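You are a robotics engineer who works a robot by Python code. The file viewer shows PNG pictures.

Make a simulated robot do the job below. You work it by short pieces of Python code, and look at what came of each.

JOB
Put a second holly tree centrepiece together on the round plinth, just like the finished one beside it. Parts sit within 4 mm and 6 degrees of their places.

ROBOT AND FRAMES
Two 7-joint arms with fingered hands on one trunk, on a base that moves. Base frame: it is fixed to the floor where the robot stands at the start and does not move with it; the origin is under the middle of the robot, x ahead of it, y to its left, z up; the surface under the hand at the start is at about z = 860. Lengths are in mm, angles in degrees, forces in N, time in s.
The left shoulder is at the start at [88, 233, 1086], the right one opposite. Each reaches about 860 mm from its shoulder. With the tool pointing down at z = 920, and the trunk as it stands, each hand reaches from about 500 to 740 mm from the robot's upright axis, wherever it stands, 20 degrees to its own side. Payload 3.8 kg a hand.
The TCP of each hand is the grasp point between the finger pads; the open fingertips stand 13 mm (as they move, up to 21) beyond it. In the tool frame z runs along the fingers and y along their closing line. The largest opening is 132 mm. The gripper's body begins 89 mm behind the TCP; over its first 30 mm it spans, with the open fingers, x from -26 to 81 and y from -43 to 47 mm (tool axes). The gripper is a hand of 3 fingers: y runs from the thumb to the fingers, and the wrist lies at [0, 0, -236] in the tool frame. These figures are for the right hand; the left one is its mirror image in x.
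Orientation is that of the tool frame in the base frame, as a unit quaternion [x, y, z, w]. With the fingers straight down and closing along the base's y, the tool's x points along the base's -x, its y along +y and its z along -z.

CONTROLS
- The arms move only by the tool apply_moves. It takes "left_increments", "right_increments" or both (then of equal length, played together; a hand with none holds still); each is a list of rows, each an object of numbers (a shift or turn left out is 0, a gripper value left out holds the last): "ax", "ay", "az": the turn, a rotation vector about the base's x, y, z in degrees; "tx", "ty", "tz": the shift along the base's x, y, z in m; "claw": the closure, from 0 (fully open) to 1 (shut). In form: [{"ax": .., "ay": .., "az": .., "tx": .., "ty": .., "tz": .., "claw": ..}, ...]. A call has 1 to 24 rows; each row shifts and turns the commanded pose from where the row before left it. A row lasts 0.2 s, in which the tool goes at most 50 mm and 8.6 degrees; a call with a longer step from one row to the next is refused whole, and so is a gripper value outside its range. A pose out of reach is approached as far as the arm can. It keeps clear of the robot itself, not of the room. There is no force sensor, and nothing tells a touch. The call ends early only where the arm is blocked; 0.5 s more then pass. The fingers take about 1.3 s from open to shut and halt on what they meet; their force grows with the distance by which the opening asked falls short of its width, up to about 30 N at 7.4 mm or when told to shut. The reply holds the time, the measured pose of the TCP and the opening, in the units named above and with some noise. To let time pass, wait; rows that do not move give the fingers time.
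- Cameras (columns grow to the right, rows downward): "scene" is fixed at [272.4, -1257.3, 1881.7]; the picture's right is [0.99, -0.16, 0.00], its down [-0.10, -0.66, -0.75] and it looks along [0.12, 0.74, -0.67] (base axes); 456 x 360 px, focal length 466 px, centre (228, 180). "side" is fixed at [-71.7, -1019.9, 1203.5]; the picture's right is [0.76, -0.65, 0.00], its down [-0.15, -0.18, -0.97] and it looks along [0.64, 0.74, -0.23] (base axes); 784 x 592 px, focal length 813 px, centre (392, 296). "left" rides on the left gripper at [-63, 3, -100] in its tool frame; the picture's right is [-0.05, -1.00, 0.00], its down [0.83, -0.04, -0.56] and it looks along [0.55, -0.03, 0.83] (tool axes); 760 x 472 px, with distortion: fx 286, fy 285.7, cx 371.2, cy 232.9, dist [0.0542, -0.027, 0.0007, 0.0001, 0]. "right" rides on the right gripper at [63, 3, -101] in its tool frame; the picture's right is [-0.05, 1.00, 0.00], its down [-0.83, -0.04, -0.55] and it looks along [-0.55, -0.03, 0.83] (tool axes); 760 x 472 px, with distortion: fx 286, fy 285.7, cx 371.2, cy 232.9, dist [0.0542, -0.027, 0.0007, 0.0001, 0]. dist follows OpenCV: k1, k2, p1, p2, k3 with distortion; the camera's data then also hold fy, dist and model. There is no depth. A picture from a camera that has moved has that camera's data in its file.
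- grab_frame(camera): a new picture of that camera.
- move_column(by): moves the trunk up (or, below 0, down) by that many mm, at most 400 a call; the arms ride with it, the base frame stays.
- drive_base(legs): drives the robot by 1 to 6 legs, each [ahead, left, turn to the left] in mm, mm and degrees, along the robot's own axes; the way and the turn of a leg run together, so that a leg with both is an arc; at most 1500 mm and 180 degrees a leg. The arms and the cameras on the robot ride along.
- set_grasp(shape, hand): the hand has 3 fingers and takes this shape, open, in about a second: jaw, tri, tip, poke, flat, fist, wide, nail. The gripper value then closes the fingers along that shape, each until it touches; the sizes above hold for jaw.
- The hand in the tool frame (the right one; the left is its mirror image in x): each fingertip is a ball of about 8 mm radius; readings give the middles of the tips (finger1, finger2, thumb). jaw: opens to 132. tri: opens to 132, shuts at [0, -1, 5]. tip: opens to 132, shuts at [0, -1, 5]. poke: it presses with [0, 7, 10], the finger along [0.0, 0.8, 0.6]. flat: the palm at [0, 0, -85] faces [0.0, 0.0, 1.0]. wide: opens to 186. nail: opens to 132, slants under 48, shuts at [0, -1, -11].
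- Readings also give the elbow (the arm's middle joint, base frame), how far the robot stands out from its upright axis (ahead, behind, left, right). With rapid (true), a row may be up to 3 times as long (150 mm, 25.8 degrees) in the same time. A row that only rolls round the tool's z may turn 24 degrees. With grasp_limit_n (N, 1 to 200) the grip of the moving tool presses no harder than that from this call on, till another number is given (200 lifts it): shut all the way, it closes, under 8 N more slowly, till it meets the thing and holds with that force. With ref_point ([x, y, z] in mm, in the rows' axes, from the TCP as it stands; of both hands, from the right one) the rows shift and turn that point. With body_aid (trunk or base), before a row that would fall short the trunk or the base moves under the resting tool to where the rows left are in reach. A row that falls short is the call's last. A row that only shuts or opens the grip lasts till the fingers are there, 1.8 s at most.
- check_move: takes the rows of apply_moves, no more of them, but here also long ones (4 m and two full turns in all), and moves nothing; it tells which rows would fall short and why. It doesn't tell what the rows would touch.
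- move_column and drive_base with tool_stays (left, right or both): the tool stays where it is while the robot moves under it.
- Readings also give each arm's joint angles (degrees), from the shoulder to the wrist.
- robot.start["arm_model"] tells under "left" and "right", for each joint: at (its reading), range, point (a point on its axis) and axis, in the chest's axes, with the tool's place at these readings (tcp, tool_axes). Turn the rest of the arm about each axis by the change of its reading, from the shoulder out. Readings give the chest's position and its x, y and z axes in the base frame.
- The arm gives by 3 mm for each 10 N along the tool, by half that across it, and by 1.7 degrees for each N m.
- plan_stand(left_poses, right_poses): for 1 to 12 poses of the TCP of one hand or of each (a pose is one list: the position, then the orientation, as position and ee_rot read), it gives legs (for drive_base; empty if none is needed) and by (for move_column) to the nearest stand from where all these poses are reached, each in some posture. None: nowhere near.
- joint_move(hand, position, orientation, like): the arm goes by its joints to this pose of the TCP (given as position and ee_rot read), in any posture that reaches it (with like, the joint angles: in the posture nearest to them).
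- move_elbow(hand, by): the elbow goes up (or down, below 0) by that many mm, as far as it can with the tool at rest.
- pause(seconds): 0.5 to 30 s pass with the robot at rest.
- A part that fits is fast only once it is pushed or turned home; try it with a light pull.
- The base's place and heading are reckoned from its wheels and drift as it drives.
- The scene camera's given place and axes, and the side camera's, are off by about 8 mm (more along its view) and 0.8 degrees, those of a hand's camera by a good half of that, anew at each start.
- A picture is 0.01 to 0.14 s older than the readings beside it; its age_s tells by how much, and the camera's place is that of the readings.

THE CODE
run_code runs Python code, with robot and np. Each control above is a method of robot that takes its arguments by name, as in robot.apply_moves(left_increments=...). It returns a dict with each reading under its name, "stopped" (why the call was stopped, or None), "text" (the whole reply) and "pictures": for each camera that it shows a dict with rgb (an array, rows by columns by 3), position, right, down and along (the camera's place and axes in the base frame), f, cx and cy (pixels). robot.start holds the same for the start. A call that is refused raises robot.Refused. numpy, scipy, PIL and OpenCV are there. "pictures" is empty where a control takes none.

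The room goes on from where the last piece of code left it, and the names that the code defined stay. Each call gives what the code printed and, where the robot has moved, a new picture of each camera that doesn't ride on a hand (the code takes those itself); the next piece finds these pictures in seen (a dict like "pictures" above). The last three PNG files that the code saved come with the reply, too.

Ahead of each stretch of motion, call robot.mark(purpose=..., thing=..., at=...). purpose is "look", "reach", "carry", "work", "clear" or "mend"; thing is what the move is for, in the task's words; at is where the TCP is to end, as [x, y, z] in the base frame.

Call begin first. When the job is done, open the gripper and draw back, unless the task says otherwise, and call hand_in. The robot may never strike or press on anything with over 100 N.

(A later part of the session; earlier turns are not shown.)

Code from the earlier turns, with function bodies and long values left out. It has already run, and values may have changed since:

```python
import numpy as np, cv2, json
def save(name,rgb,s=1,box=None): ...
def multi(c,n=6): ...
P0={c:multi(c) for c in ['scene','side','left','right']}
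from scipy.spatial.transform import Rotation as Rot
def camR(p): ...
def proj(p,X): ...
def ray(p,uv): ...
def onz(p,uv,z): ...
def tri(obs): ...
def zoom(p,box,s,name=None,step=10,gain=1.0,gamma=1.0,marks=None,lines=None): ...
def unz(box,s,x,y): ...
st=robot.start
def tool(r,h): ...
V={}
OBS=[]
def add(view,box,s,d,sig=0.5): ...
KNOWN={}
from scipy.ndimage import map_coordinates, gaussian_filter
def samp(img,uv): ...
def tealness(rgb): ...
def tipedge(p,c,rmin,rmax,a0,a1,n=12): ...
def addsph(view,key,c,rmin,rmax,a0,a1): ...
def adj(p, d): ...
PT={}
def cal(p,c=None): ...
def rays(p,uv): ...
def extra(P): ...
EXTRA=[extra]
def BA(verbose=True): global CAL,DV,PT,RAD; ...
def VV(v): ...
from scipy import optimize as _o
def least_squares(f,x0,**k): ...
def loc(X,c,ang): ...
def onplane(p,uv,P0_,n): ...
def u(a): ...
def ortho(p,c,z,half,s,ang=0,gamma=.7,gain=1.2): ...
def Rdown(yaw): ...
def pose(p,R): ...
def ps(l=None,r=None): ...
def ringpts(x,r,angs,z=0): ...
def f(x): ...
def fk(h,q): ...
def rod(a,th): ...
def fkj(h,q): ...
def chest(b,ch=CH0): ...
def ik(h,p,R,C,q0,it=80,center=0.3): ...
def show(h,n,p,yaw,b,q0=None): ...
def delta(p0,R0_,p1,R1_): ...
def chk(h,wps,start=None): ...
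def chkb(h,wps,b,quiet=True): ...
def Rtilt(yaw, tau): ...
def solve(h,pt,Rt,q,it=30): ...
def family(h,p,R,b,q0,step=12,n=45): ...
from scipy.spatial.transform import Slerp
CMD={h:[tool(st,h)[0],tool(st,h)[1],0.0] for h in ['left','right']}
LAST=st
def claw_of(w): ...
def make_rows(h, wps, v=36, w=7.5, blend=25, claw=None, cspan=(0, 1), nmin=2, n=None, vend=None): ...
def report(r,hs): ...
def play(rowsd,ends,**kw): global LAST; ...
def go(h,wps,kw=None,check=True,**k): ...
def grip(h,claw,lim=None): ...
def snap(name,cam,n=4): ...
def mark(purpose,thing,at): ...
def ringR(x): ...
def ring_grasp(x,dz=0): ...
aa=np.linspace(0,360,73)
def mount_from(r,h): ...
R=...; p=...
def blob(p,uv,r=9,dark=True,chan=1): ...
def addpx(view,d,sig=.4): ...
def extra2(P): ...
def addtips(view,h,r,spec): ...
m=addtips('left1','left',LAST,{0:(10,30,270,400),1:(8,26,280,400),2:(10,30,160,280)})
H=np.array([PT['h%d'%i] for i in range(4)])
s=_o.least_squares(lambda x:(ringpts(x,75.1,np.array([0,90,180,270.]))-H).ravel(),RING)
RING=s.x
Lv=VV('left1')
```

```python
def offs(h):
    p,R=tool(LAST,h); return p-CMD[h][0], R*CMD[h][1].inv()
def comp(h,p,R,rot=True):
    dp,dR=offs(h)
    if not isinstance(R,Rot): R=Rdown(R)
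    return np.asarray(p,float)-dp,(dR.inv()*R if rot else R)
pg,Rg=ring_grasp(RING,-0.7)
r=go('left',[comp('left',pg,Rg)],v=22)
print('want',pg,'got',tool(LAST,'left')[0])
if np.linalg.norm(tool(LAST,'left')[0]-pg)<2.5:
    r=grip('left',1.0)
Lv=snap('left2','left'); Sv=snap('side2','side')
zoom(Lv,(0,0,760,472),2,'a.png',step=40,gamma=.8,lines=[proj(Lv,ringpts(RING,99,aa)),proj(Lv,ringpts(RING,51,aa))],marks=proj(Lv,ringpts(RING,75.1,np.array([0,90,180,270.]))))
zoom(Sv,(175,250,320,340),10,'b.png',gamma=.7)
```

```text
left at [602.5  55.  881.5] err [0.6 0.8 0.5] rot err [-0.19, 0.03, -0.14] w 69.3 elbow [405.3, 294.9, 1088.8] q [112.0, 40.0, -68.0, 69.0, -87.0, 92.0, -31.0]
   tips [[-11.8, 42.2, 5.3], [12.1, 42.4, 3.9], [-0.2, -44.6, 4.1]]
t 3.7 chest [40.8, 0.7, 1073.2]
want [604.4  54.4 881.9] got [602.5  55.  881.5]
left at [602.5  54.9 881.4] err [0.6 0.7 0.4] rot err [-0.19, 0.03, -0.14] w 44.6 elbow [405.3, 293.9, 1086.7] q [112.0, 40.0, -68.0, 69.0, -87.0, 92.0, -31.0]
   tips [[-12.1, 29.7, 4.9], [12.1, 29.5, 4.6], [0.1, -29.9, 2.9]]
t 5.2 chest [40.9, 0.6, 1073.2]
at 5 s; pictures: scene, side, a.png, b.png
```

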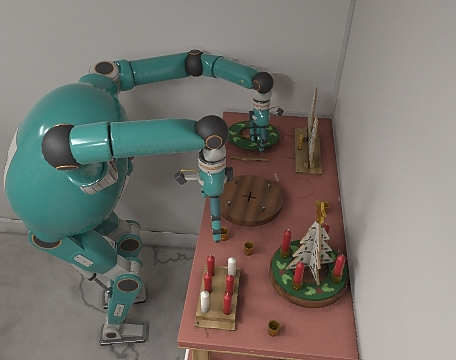

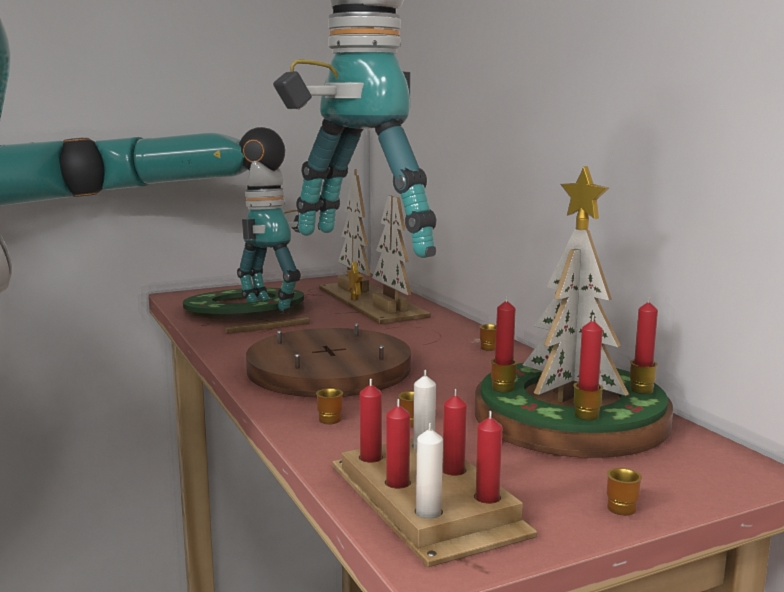

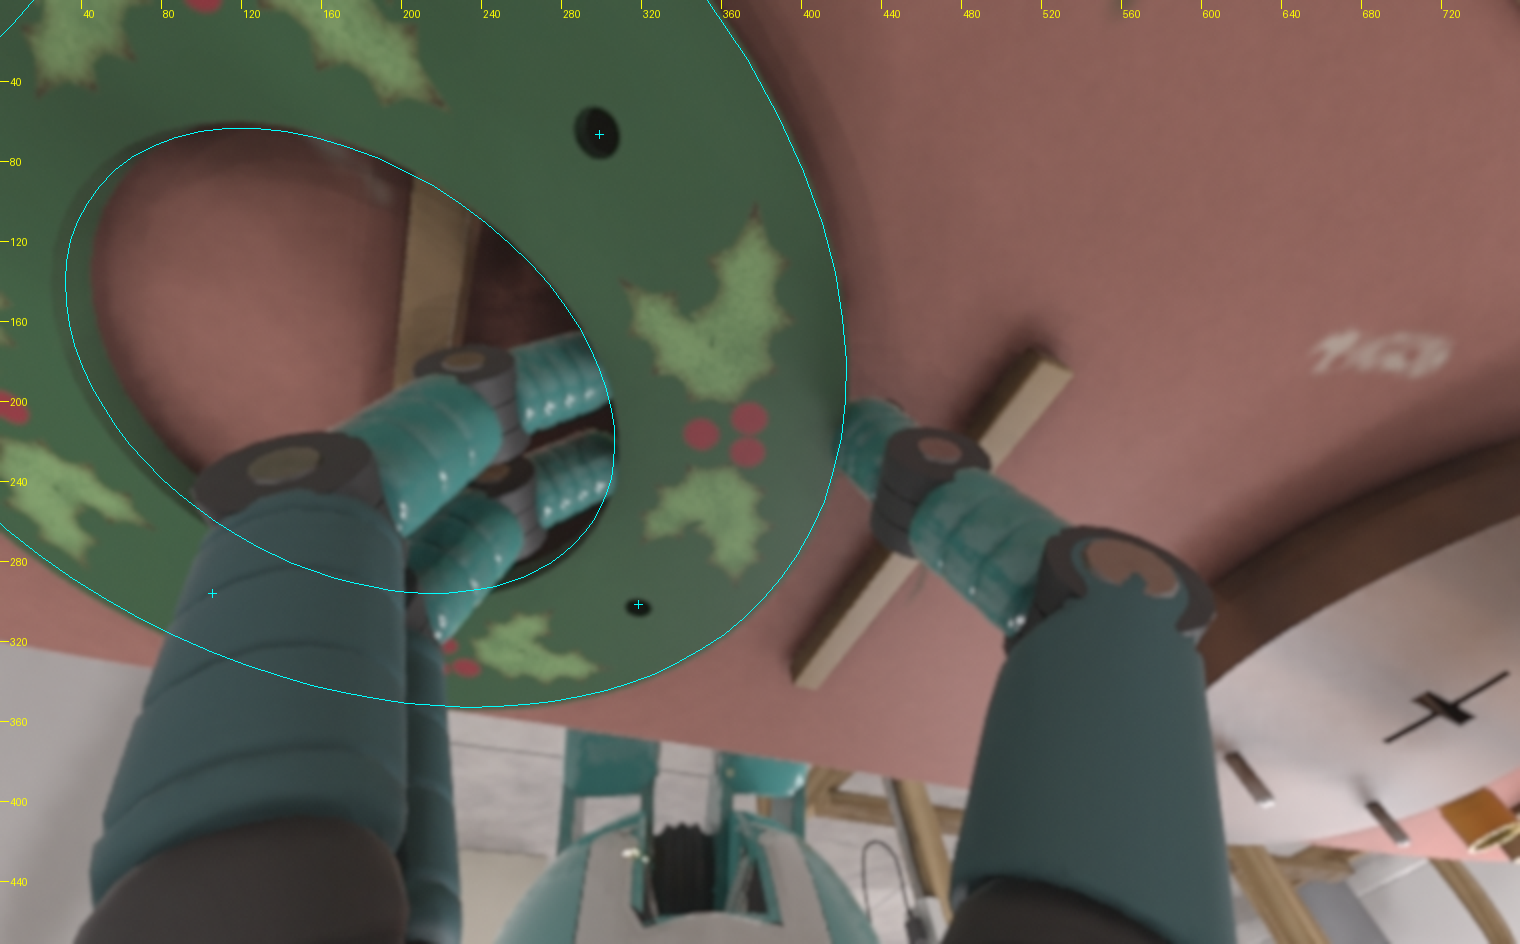

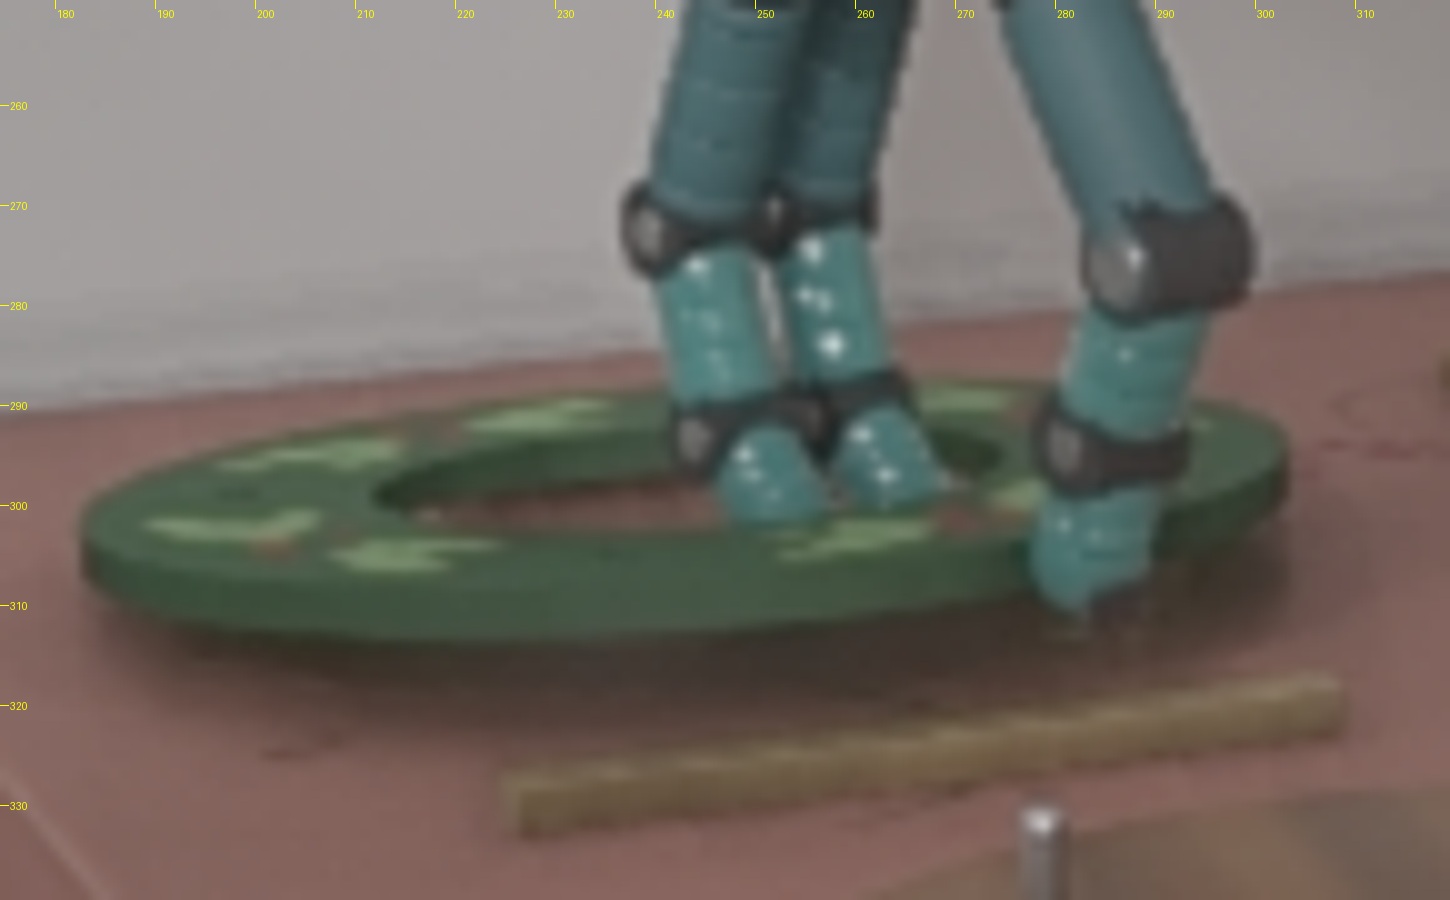

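```python
aP=np.degrees(np.arctan2(*(PT['pNE']-PT['cross'])[1::-1])); print(aP)
CC=PT['cross'].copy()
mark('carry','holly ring',CC+74.2*u(158.4)+[0,0,13])
p0=CMD['left'][0]
r=go('left',[(p0+[0,0,14],CMD['left'][1]),(p0+[-4,-10,52],Rdown(5.7))],v=14,blend=8)
Lv=snap('left3','left'); Sv=snap('side3','side'); SCv=snap('scene3','scene')
zoom(Lv,(0,0,760,472),2,'a.png',step=40,gamma=.8)
zoom(Sv,(175,220,330,340),10,'b.png',gamma=.7)
```

```text
23.295713016742177
left at [597.6  42.8 934.1] err [-0.3 -1.4  1.1] rot err [-0.11, -0.12, -0.08] w 44.5 elbow [407.8, 267.8, 1120.9] q [119.0, 38.0, -69.0, 66.0, -87.0, 99.0, -29.0]
   tips [[-12.1, 29.7, 4.9], [12.1, 29.5, 4.6], [0.1, -29.9, 2.9]]
t 6.8 chest [40.8, 0.6, 1073.2]
at 7 s; pictures: scene, side, a.png, b.png
```

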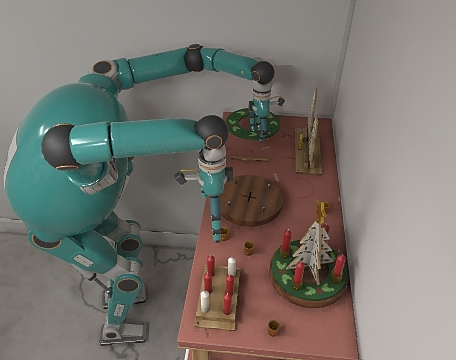

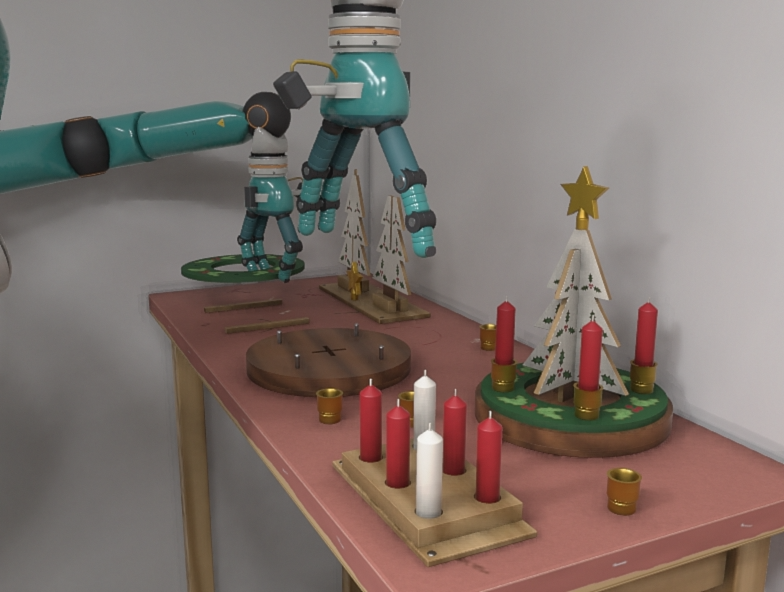

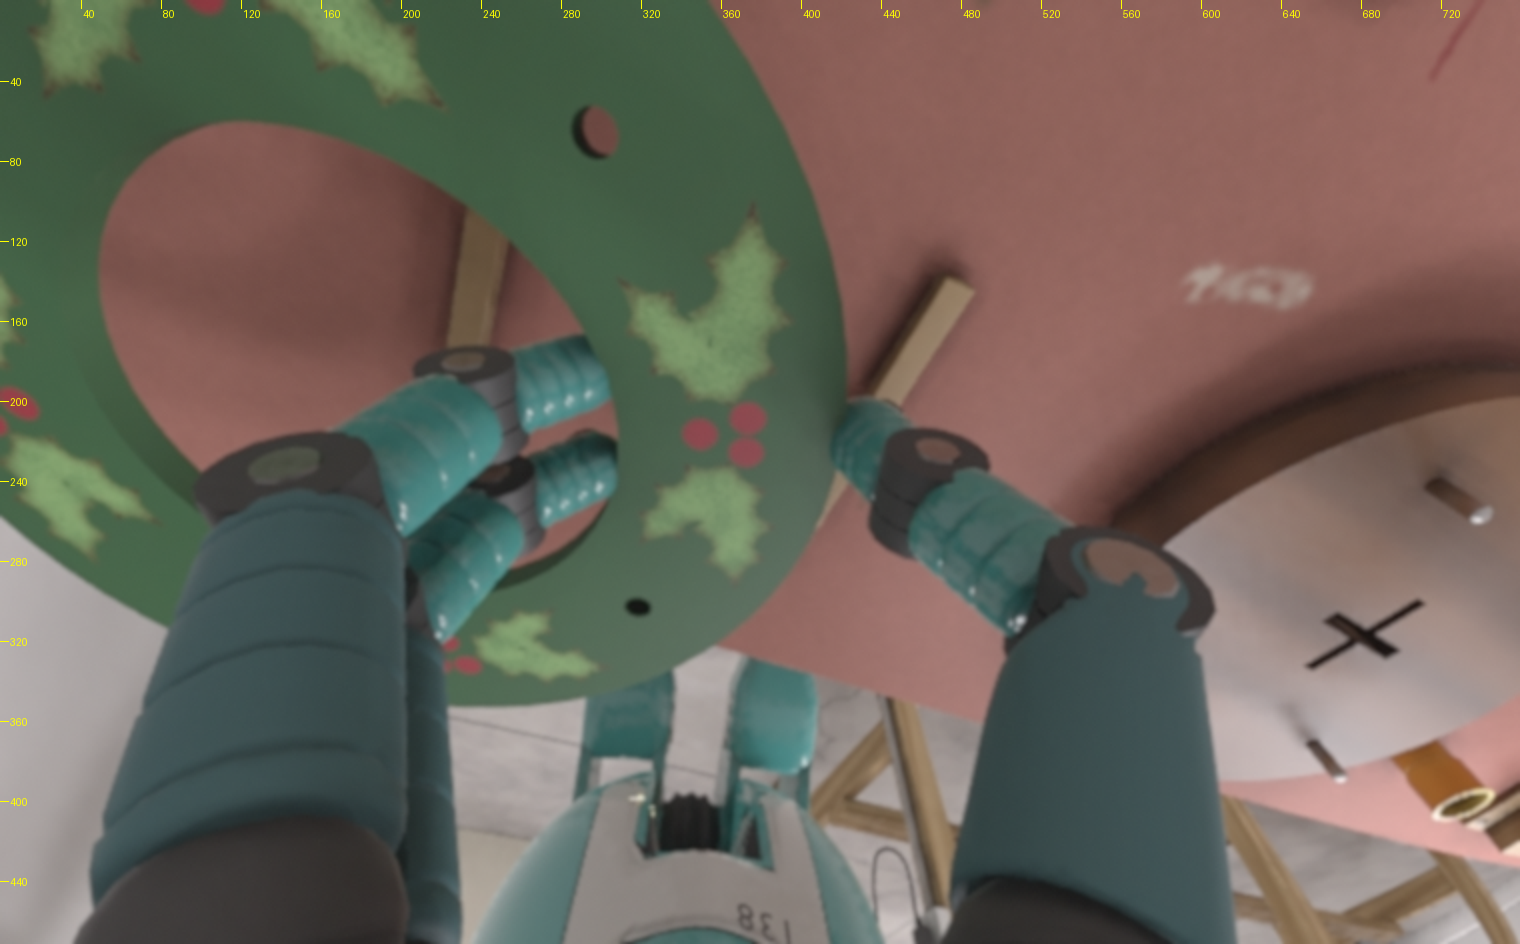

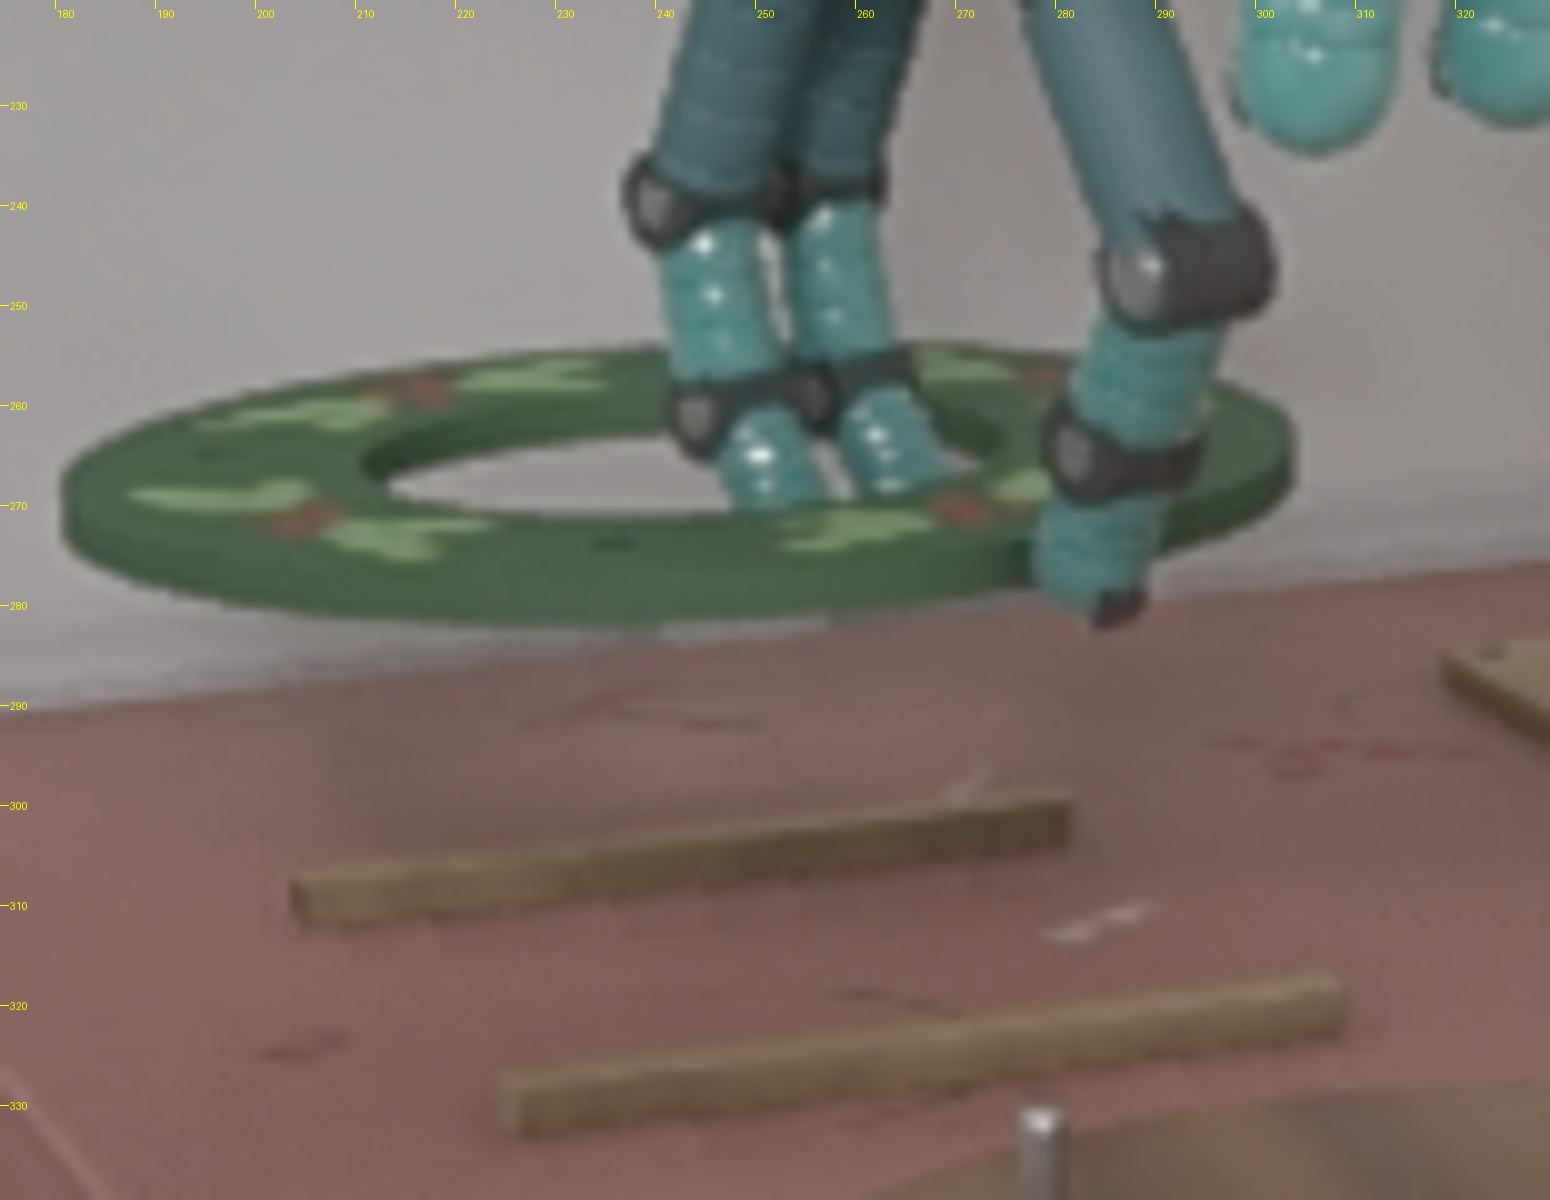

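```python
MT={'left':[],'right':[]}
def addmount(h,view,r):
    p,R=tool(r,h); c=V[view]; MT[h].append((R.inv().apply(c['position']-p),Rot.from_matrix(R.as_matrix().T@camR(c).T)))
addmount('left','left0',st); addmount('right','right0',st)
for v in ['left1','left2','left3']: addmount('left',v,V[v]['last'])
print([(a.round(2).tolist(),np.degrees(b.as_rotvec()).round(2).tolist()) for a,b in MT['left']])
def toolof(view):
    h=V[view]['cam']; t=np.mean([a for a,b in MT[h]],0); Rm=Rot.concatenate([b for a,b in MT[h]]).mean()
    c=V[view]; R=Rot.from_matrix(camR(c).T)*Rm.inv(); return c['position']-R.apply(t),R
def find_edges(p,img,X,Xn,rng=5,thr=2.0,sign=1):
    # X on the curve, Xn a bit to its outer side; edge where img falls (sign=1) going outward
    a=proj(p,X); n=proj(p,Xn)-a; n/=np.linalg.norm(n,axis=1)[:,None]
    return a,n
def edge_search(p,img,X,T,side,rng=5,thr=2.0):
    # X points, T tangents, side: 3D direction to the outside; looks for the strongest fall of img
    a=proj(p,X); t=proj(p,X+0.3*T)-a; t/=np.linalg.norm(t,axis=1)[:,None]; n=np.stack([-t[:,1],t[:,0]],1)
    n*=np.sign(((proj(p,X+0.3*side)-a)*n).sum(1))[:,None]
    ss=np.arange(-rng,rng+.01,.25); prof=samp(img,a[:,None]+ss[None,:,None]*n[:,None])
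    g=-np.gradient(gaussian_filter(prof,(0,2.5),mode='nearest'),.25,axis=1); i=g.argmax(1); k=np.arange(len(a))
    ok=(i>0)&(i<len(ss)-1)&(g[k,i]>thr)&(a[:,0]>4)&(a[:,1]>4)&(a[:,0]<img.shape[1]-5)&(a[:,1]<img.shape[0]-5)
    i=np.clip(i,1,len(ss)-2); y0,y1,y2=g[k,i-1],g[k,i],g[k,i+1]; d=ss[i]+.25*.5*(y0-y2)/np.minimum(y0-2*y1+y2,-1e-6)
    return a+d[:,None]*n,n,ok,prof
def fit_ring(view,x0,holes,others=(),name='a.png'):
    p=VV(view); rgb=p['rgb']; G=rgb[...,1]-rgb[...,0]; GB=rgb[...,1]-rgb[...,2]
    x=np.array(x0,float); an=np.arange(0,360,2.)
    for rng in (9,5,3):
        E=[]
        for r_,z,sg in [(99,0,1),(51,0,-1),(51,-8,-1)]:
            X=ringpts(x,r_,an,z); rad=(ringpts(x,r_+1,an,z)-X); T=ringpts(x,r_,an+.5,z)-X; T/=np.linalg.norm(T,axis=1)[:,None]
            facing=((p['position']-X)*rad*sg).sum(1)
            e,n,ok,prof=edge_search(p,G,X,T,rad*sg,rng,4)
            ok&=(facing<-5) if z==0 else (facing>5)
            ins=e-4*n; ok&=(samp(GB,ins)>0.55*samp(G,ins))&(samp(G,ins)>8)&(samp(G,e+4*n)<5)
            E.append((r_,z,an[ok],e[ok],n[ok]))
        def f(y):
            r=[]
            for r_,z,a,e,n in E:
                if len(a): r+=list(((proj(p,ringpts(y,r_+(y[6] if r_>60 else y[7]),a,z))-e)*n).sum(1)/1.5)
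            for a,uv in holes.items(): r+=list((proj(p,ringpts(y,75.1,np.array([a])))[0]-uv)/.3)
            for q,a,uv in others: r+=list((proj(q,ringpts(y,75.1,np.array([a])))[0]-uv)/.3)
            return np.array(r+[y[6]/.3,y[7]/.3])
        s=_o.least_squares(f,np.r_[x[:6],0,0],loss='soft_l1'); x=s.x[:6]
    print('ring',s.x.round(2).tolist(),'n',[len(e[2]) for e in E],'rms',np.sqrt((s.fun**2).mean()).round(2))
    if name: zoom(p,(0,0,760,472),2,name,step=40,gamma=.8,lines=[proj(p,ringpts(x,99,aa)),proj(p,ringpts(x,51,aa))]+[proj(p,ringpts(x,75.1,np.array([a]))+3.5*np.array([u(b) for b in aa])) for a in (0,90,180,270)],marks=np.vstack([e[3] for e in E]))
    return x
def ring_T(x): return np.array(x[:3]),Rot.from_rotvec(np.radians([x[3],x[4],0]))*Rot.from_euler('z',x[5],degrees=True)
def ring_x(p,R):
    z=R.apply([0,0,1]); ax=np.cross([0,0,1],z); rv=ax/max(np.linalg.norm(ax),1e-9)*np.arccos(np.clip(z[2],-1,1))
    y=np.degrees((Rot.from_rotvec(rv).inv()*R).as_rotvec()[2]); return np.r_[p,np.degrees(rv[:2]),y]
def rel(T,O): return T[1].inv().apply(O[0]-T[0]),T[1].inv()*O[1]
def app(T,I): return T[0]+T[1].apply(I[0]),T[1]*I[1]
def tool_for(O,I):
    R=O[1]*I[1].inv(); return np.asarray(O[0],float)-R.apply(I[0]),R
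INH=rel(toolof('left2'),ring_T(RING))
x0=ring_x(*app(toolof('left3'),INH)); print(x0)
def holefit(p,uv,r):
    # outline of a hole as 'not green'
    rgb=p['rgb']; q=dict(p); q['rgb']=(rgb[...,1]-np.maximum(rgb[...,0],0.0))[...,None]
    return blob(q,uv,r,True,0)
print(holefit(Lv,(298,66),18),blob(Lv,(318.5,303),9))
zoom(Lv,(275,42,325,92),14,'b.png')
hb=[(Sv,180,unz((175,220),10,613,543)),(Sv,90,unz((175,220),10,208,454))]
x3=fit_ring('left3',x0,{270:unz((0,0),2,596,132),180:blob(Lv,(318.5,303),9)[0]},hb)
INH=rel(toolof('left3'),ring_T(x3)); print(INH[0],ring_x(np.zeros(3),Rdown(0)*INH[1]))
```

```text
[([-62.2, 3.0, -99.59], [-25.91, 27.44, -90.02]), ([-60.95, 4.77, -99.76], [-25.99, 27.43, -89.98]), ([-62.28, 2.13, -101.12], [-25.77, 27.23, -89.99]), ([-63.38, 4.73, -100.19], [-25.96, 27.25, -89.98])]
[592.6 119.  932.5   0.    0.2  50.8]
(array([298.8,  65.4]), np.float64(11.268115433658643)) (array([318.6, 303.1]), np.float64(5.45667733094045))
ring [592.46, 118.75, 933.25, -0.76, -0.28, 51.19, -0.25, 0.78] n [55, 40, 70] rms 0.52
[-1.1 74.8  0.8] [ 0.   0.   0.  -0.7 -0.1 45.6]
at 7 s; pictures: b.png, a.png
```

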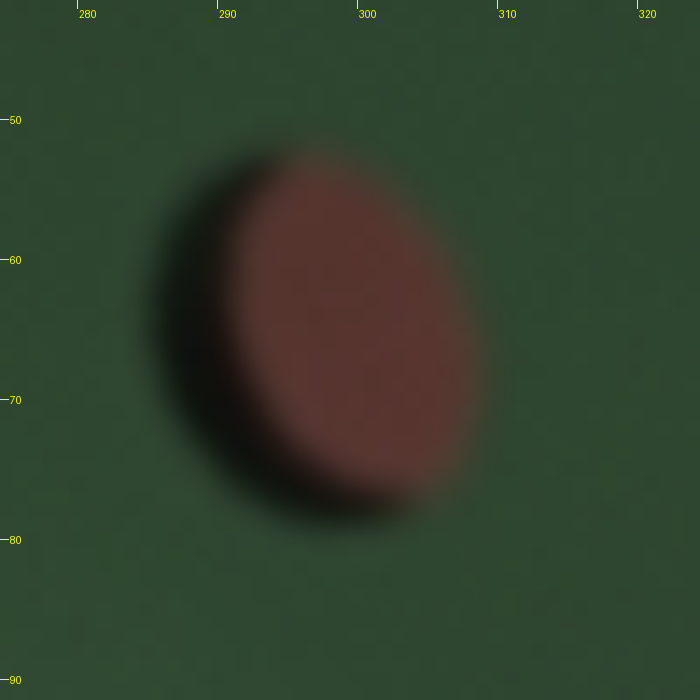

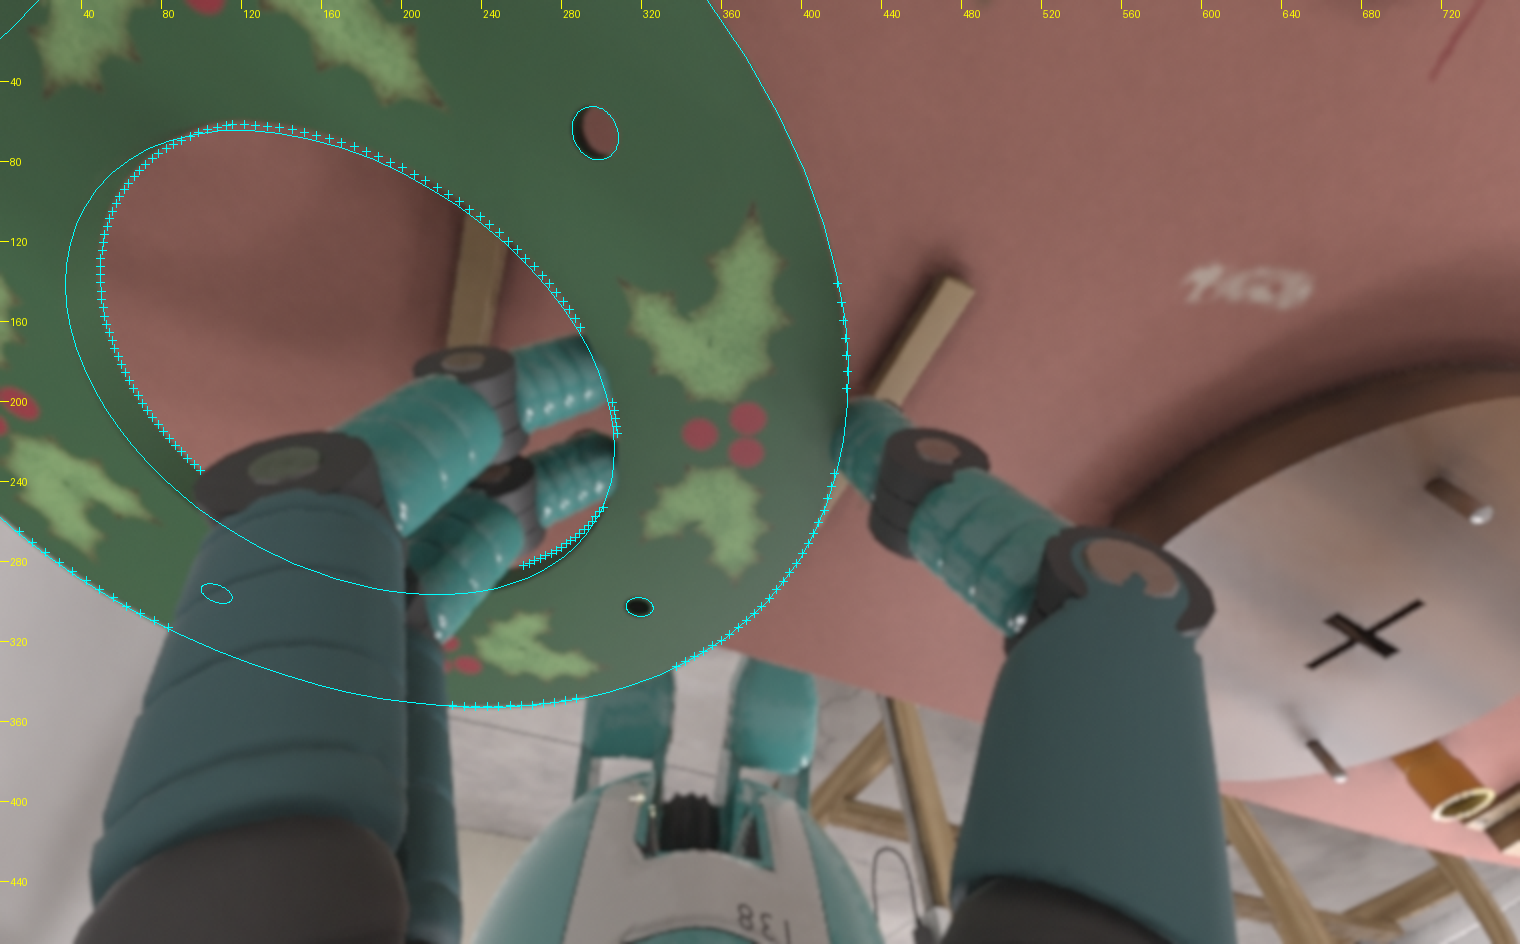

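```python
xt=np.array([CC[0],CC[1],919,0,0,aP-90])
wps=[]
for t in [.25,.5,.75,1]:
    x=x3+(xt-x3)*t; x[2]=x3[2]+(xt[2]-x3[2])*t**3+4*np.sin(np.pi*t)
    wps.append(tool_for(ring_T(x),INH))
mark('carry','holly ring',tool_for(ring_T(xt-[0,0,24,0,0,0]),INH)[0])
r=go('left',wps,v=32,w=7,blend=40)
Lv=snap('left4','left'); Sv=snap('side4','side'); SCv=snap('scene4','scene'); Rv=snap('right4','right')
addmount('left','left4',LAST); print(MT['left'][-1][0], toolof('left4')[0])
x0=ring_x(*app(toolof('left4'),INH)); print(x0)
def crosslines(p,c=None,z=882.9):
    c=CC if c is None else c
    return [proj(p,[np.r_[c[:2],z]+a*u(aP-45+k)+b*u(aP+45+k) for a,b in [(22.5,3.05),(22.5,-3.05),(-22.5,-3.05),(-22.5,3.05),(22.5,3.05)]]) for k in (0,90)]
def circ(p,c,r): return proj(p,np.asarray(c)+r*np.array([u(b) for b in aa]))
PINS=['pNE','pNW','pSW','pSE']
zoom(Lv,(0,0,760,472),2,'a.png',step=40,gamma=.8,lines=crosslines(Lv)+[circ(Lv,CC,105.6)]+[circ(Lv,PT[k],2.8) for k in PINS])
zoom(Sv,(235,280,425,400),8,'b.png',gamma=.7)
zoom(Rv,(460,120,740,340),5,'c.png',gamma=.7)
```

```text
left at [ 447.8 -187.6  918.7] err [-0.2 -1.6 -0.1] rot err [0.09, 0.08, -0.27] w 44.5 elbow [382.7, 101.2, 1116.4] q [126.0, 8.0, -68.0, 64.0, -88.0, 97.0, -119.0]
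   tips [[-12.1, 29.7, 4.9], [12.1, 29.5, 4.6], [0.1, -29.9, 2.9]]
t 11.1 chest [40.9, 0.7, 1073.2]
[ -62.9    2.6 -100.3] [ 446.8 -187.8  918.8]
[ 515.5 -217.5  918.9    0.     0.   -66.9]
at 11 s; pictures: scene, side, a.png, b.png, c.png
```

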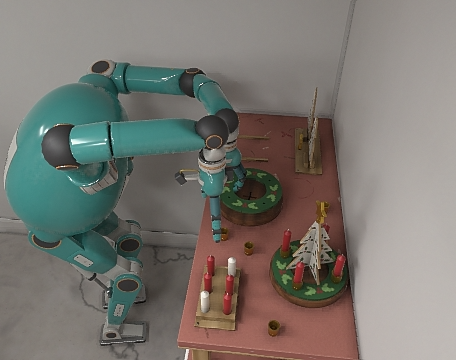

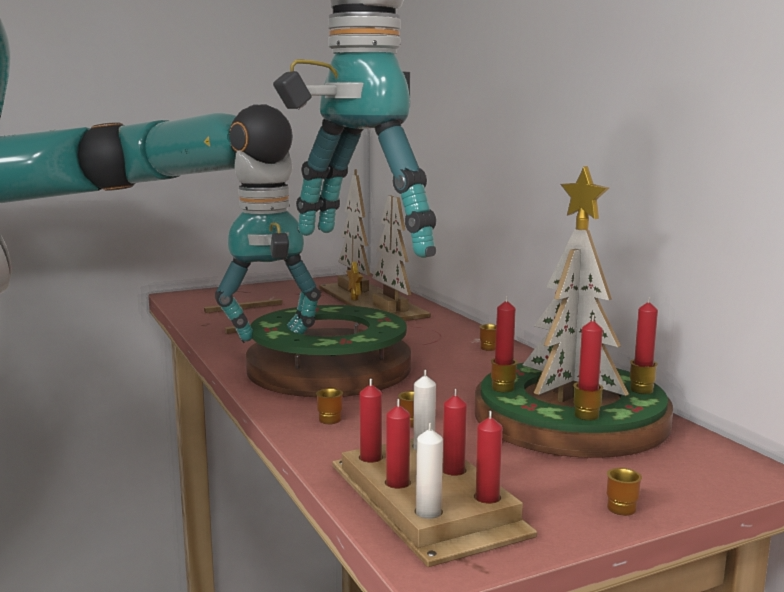

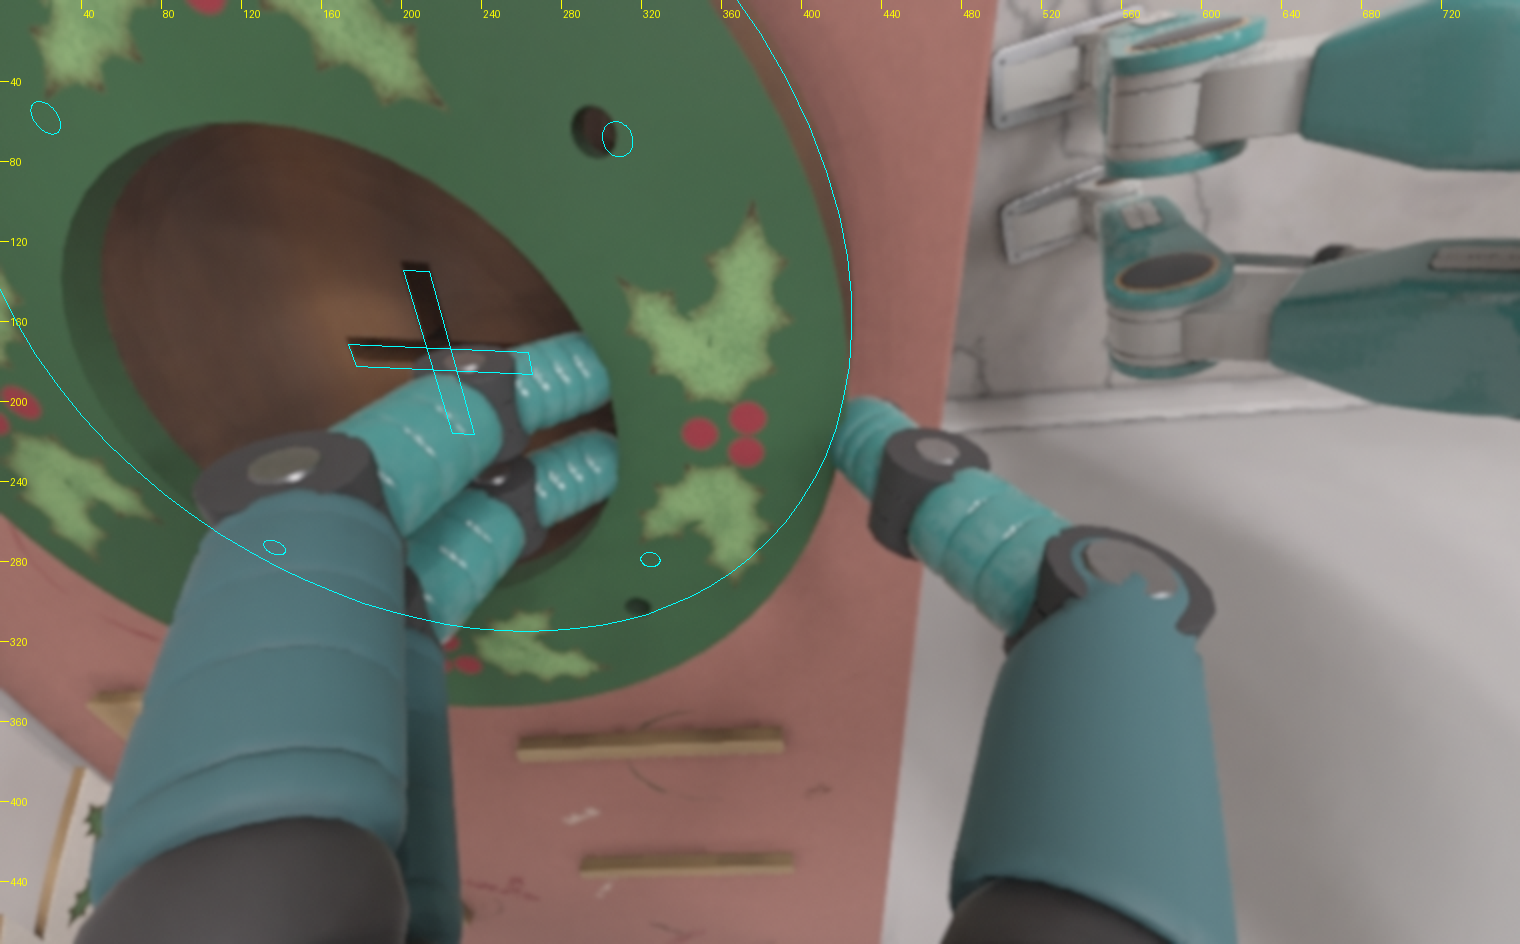

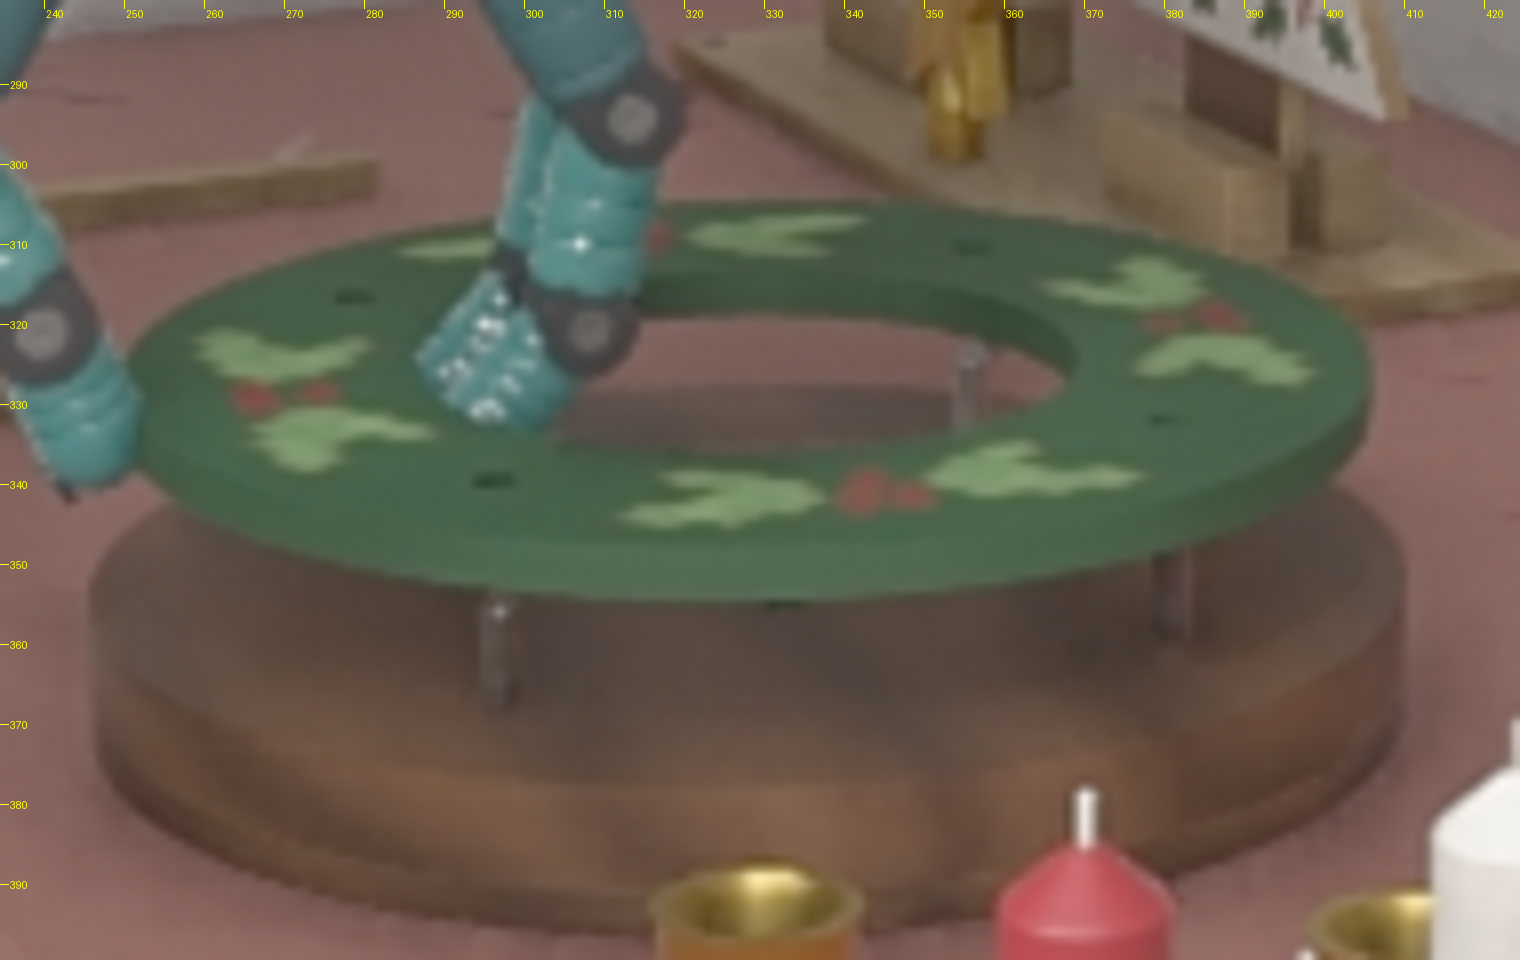

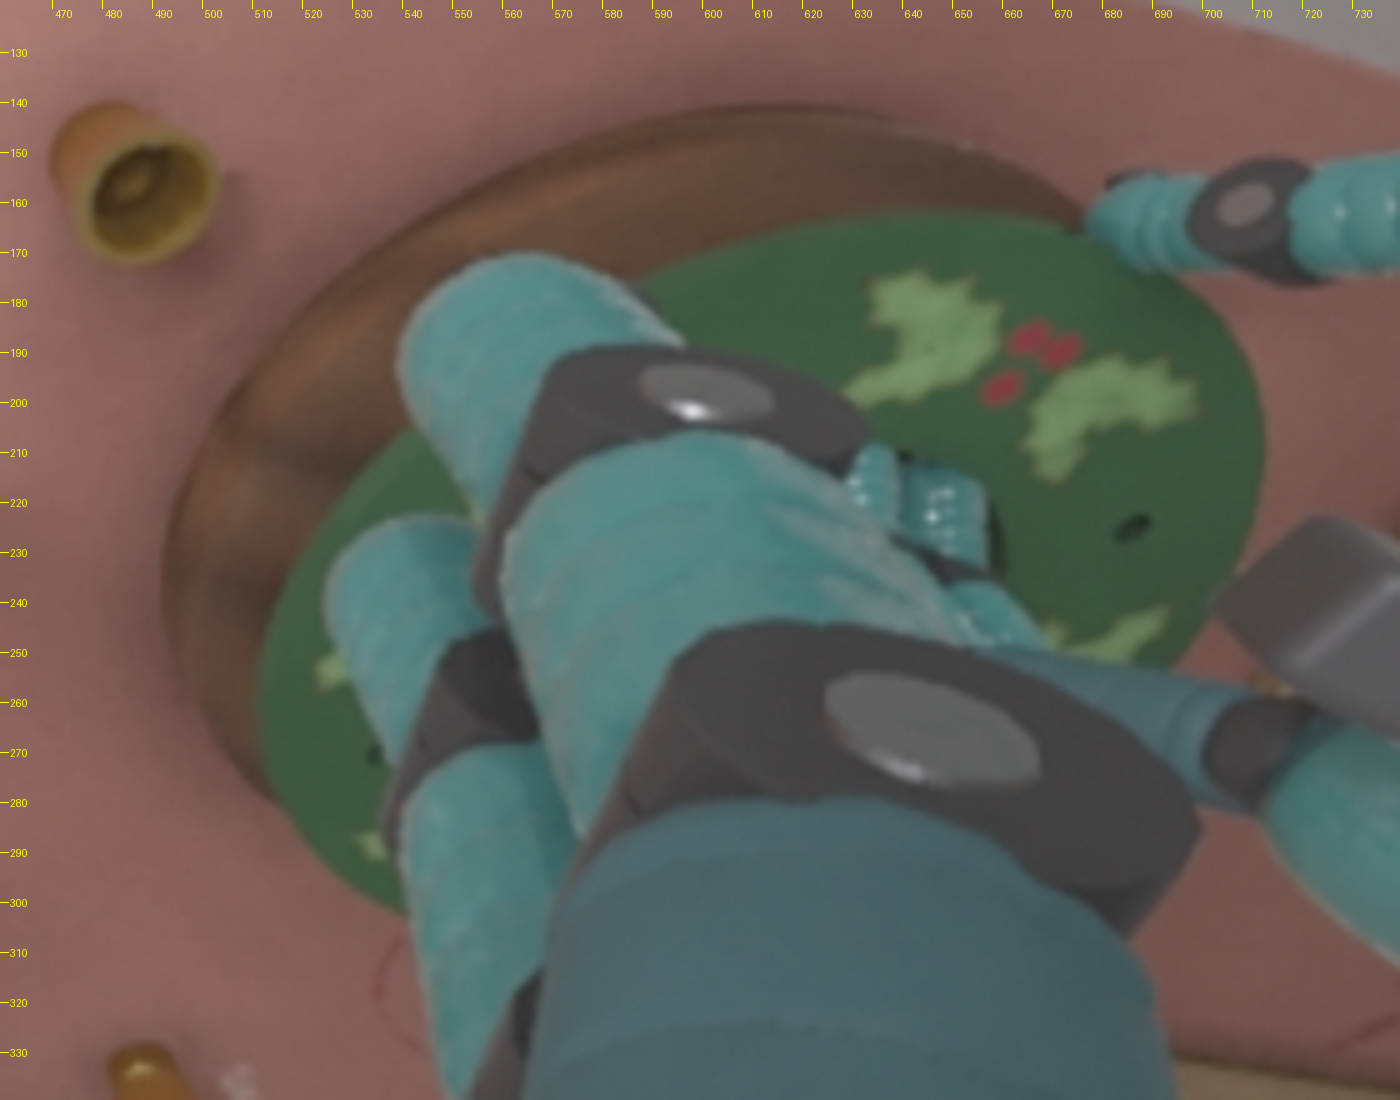

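```python
r=robot.pause(seconds=0.5); print(r['left_position'],r['left_ee_rot'],robot.grab_frame(camera='left')['pictures']['left']['position'],V['left4']['position'],r['right_position'],V['right4']['position'],V['right0']['position'])
zoom(Lv,(165,120,255,200),14,'a.png',gamma=.6,gain=1.2,lines=crosslines(Lv))
zoom(Lv,(275,42,325,92),14,'b.png',gamma=.6,gain=1.4)
zoom(Lv,(340,0,440,200),6,'c.png',gamma=.7,lines=[circ(Lv,CC,105.6)])
```

```text
[447.8, -187.5, 918.9] [0.831, 0.556, 0.004, 0.004] [ 425.  -246.3 1019.2] [ 424.9 -246.4 1018.9] [370.0, -471.5, 1088.0] [ 307.6 -468.9 1188.8] [ 307.5 -468.9 1188.9]
at 12 s; pictures: scene, side, a.png, b.png, c.png
```

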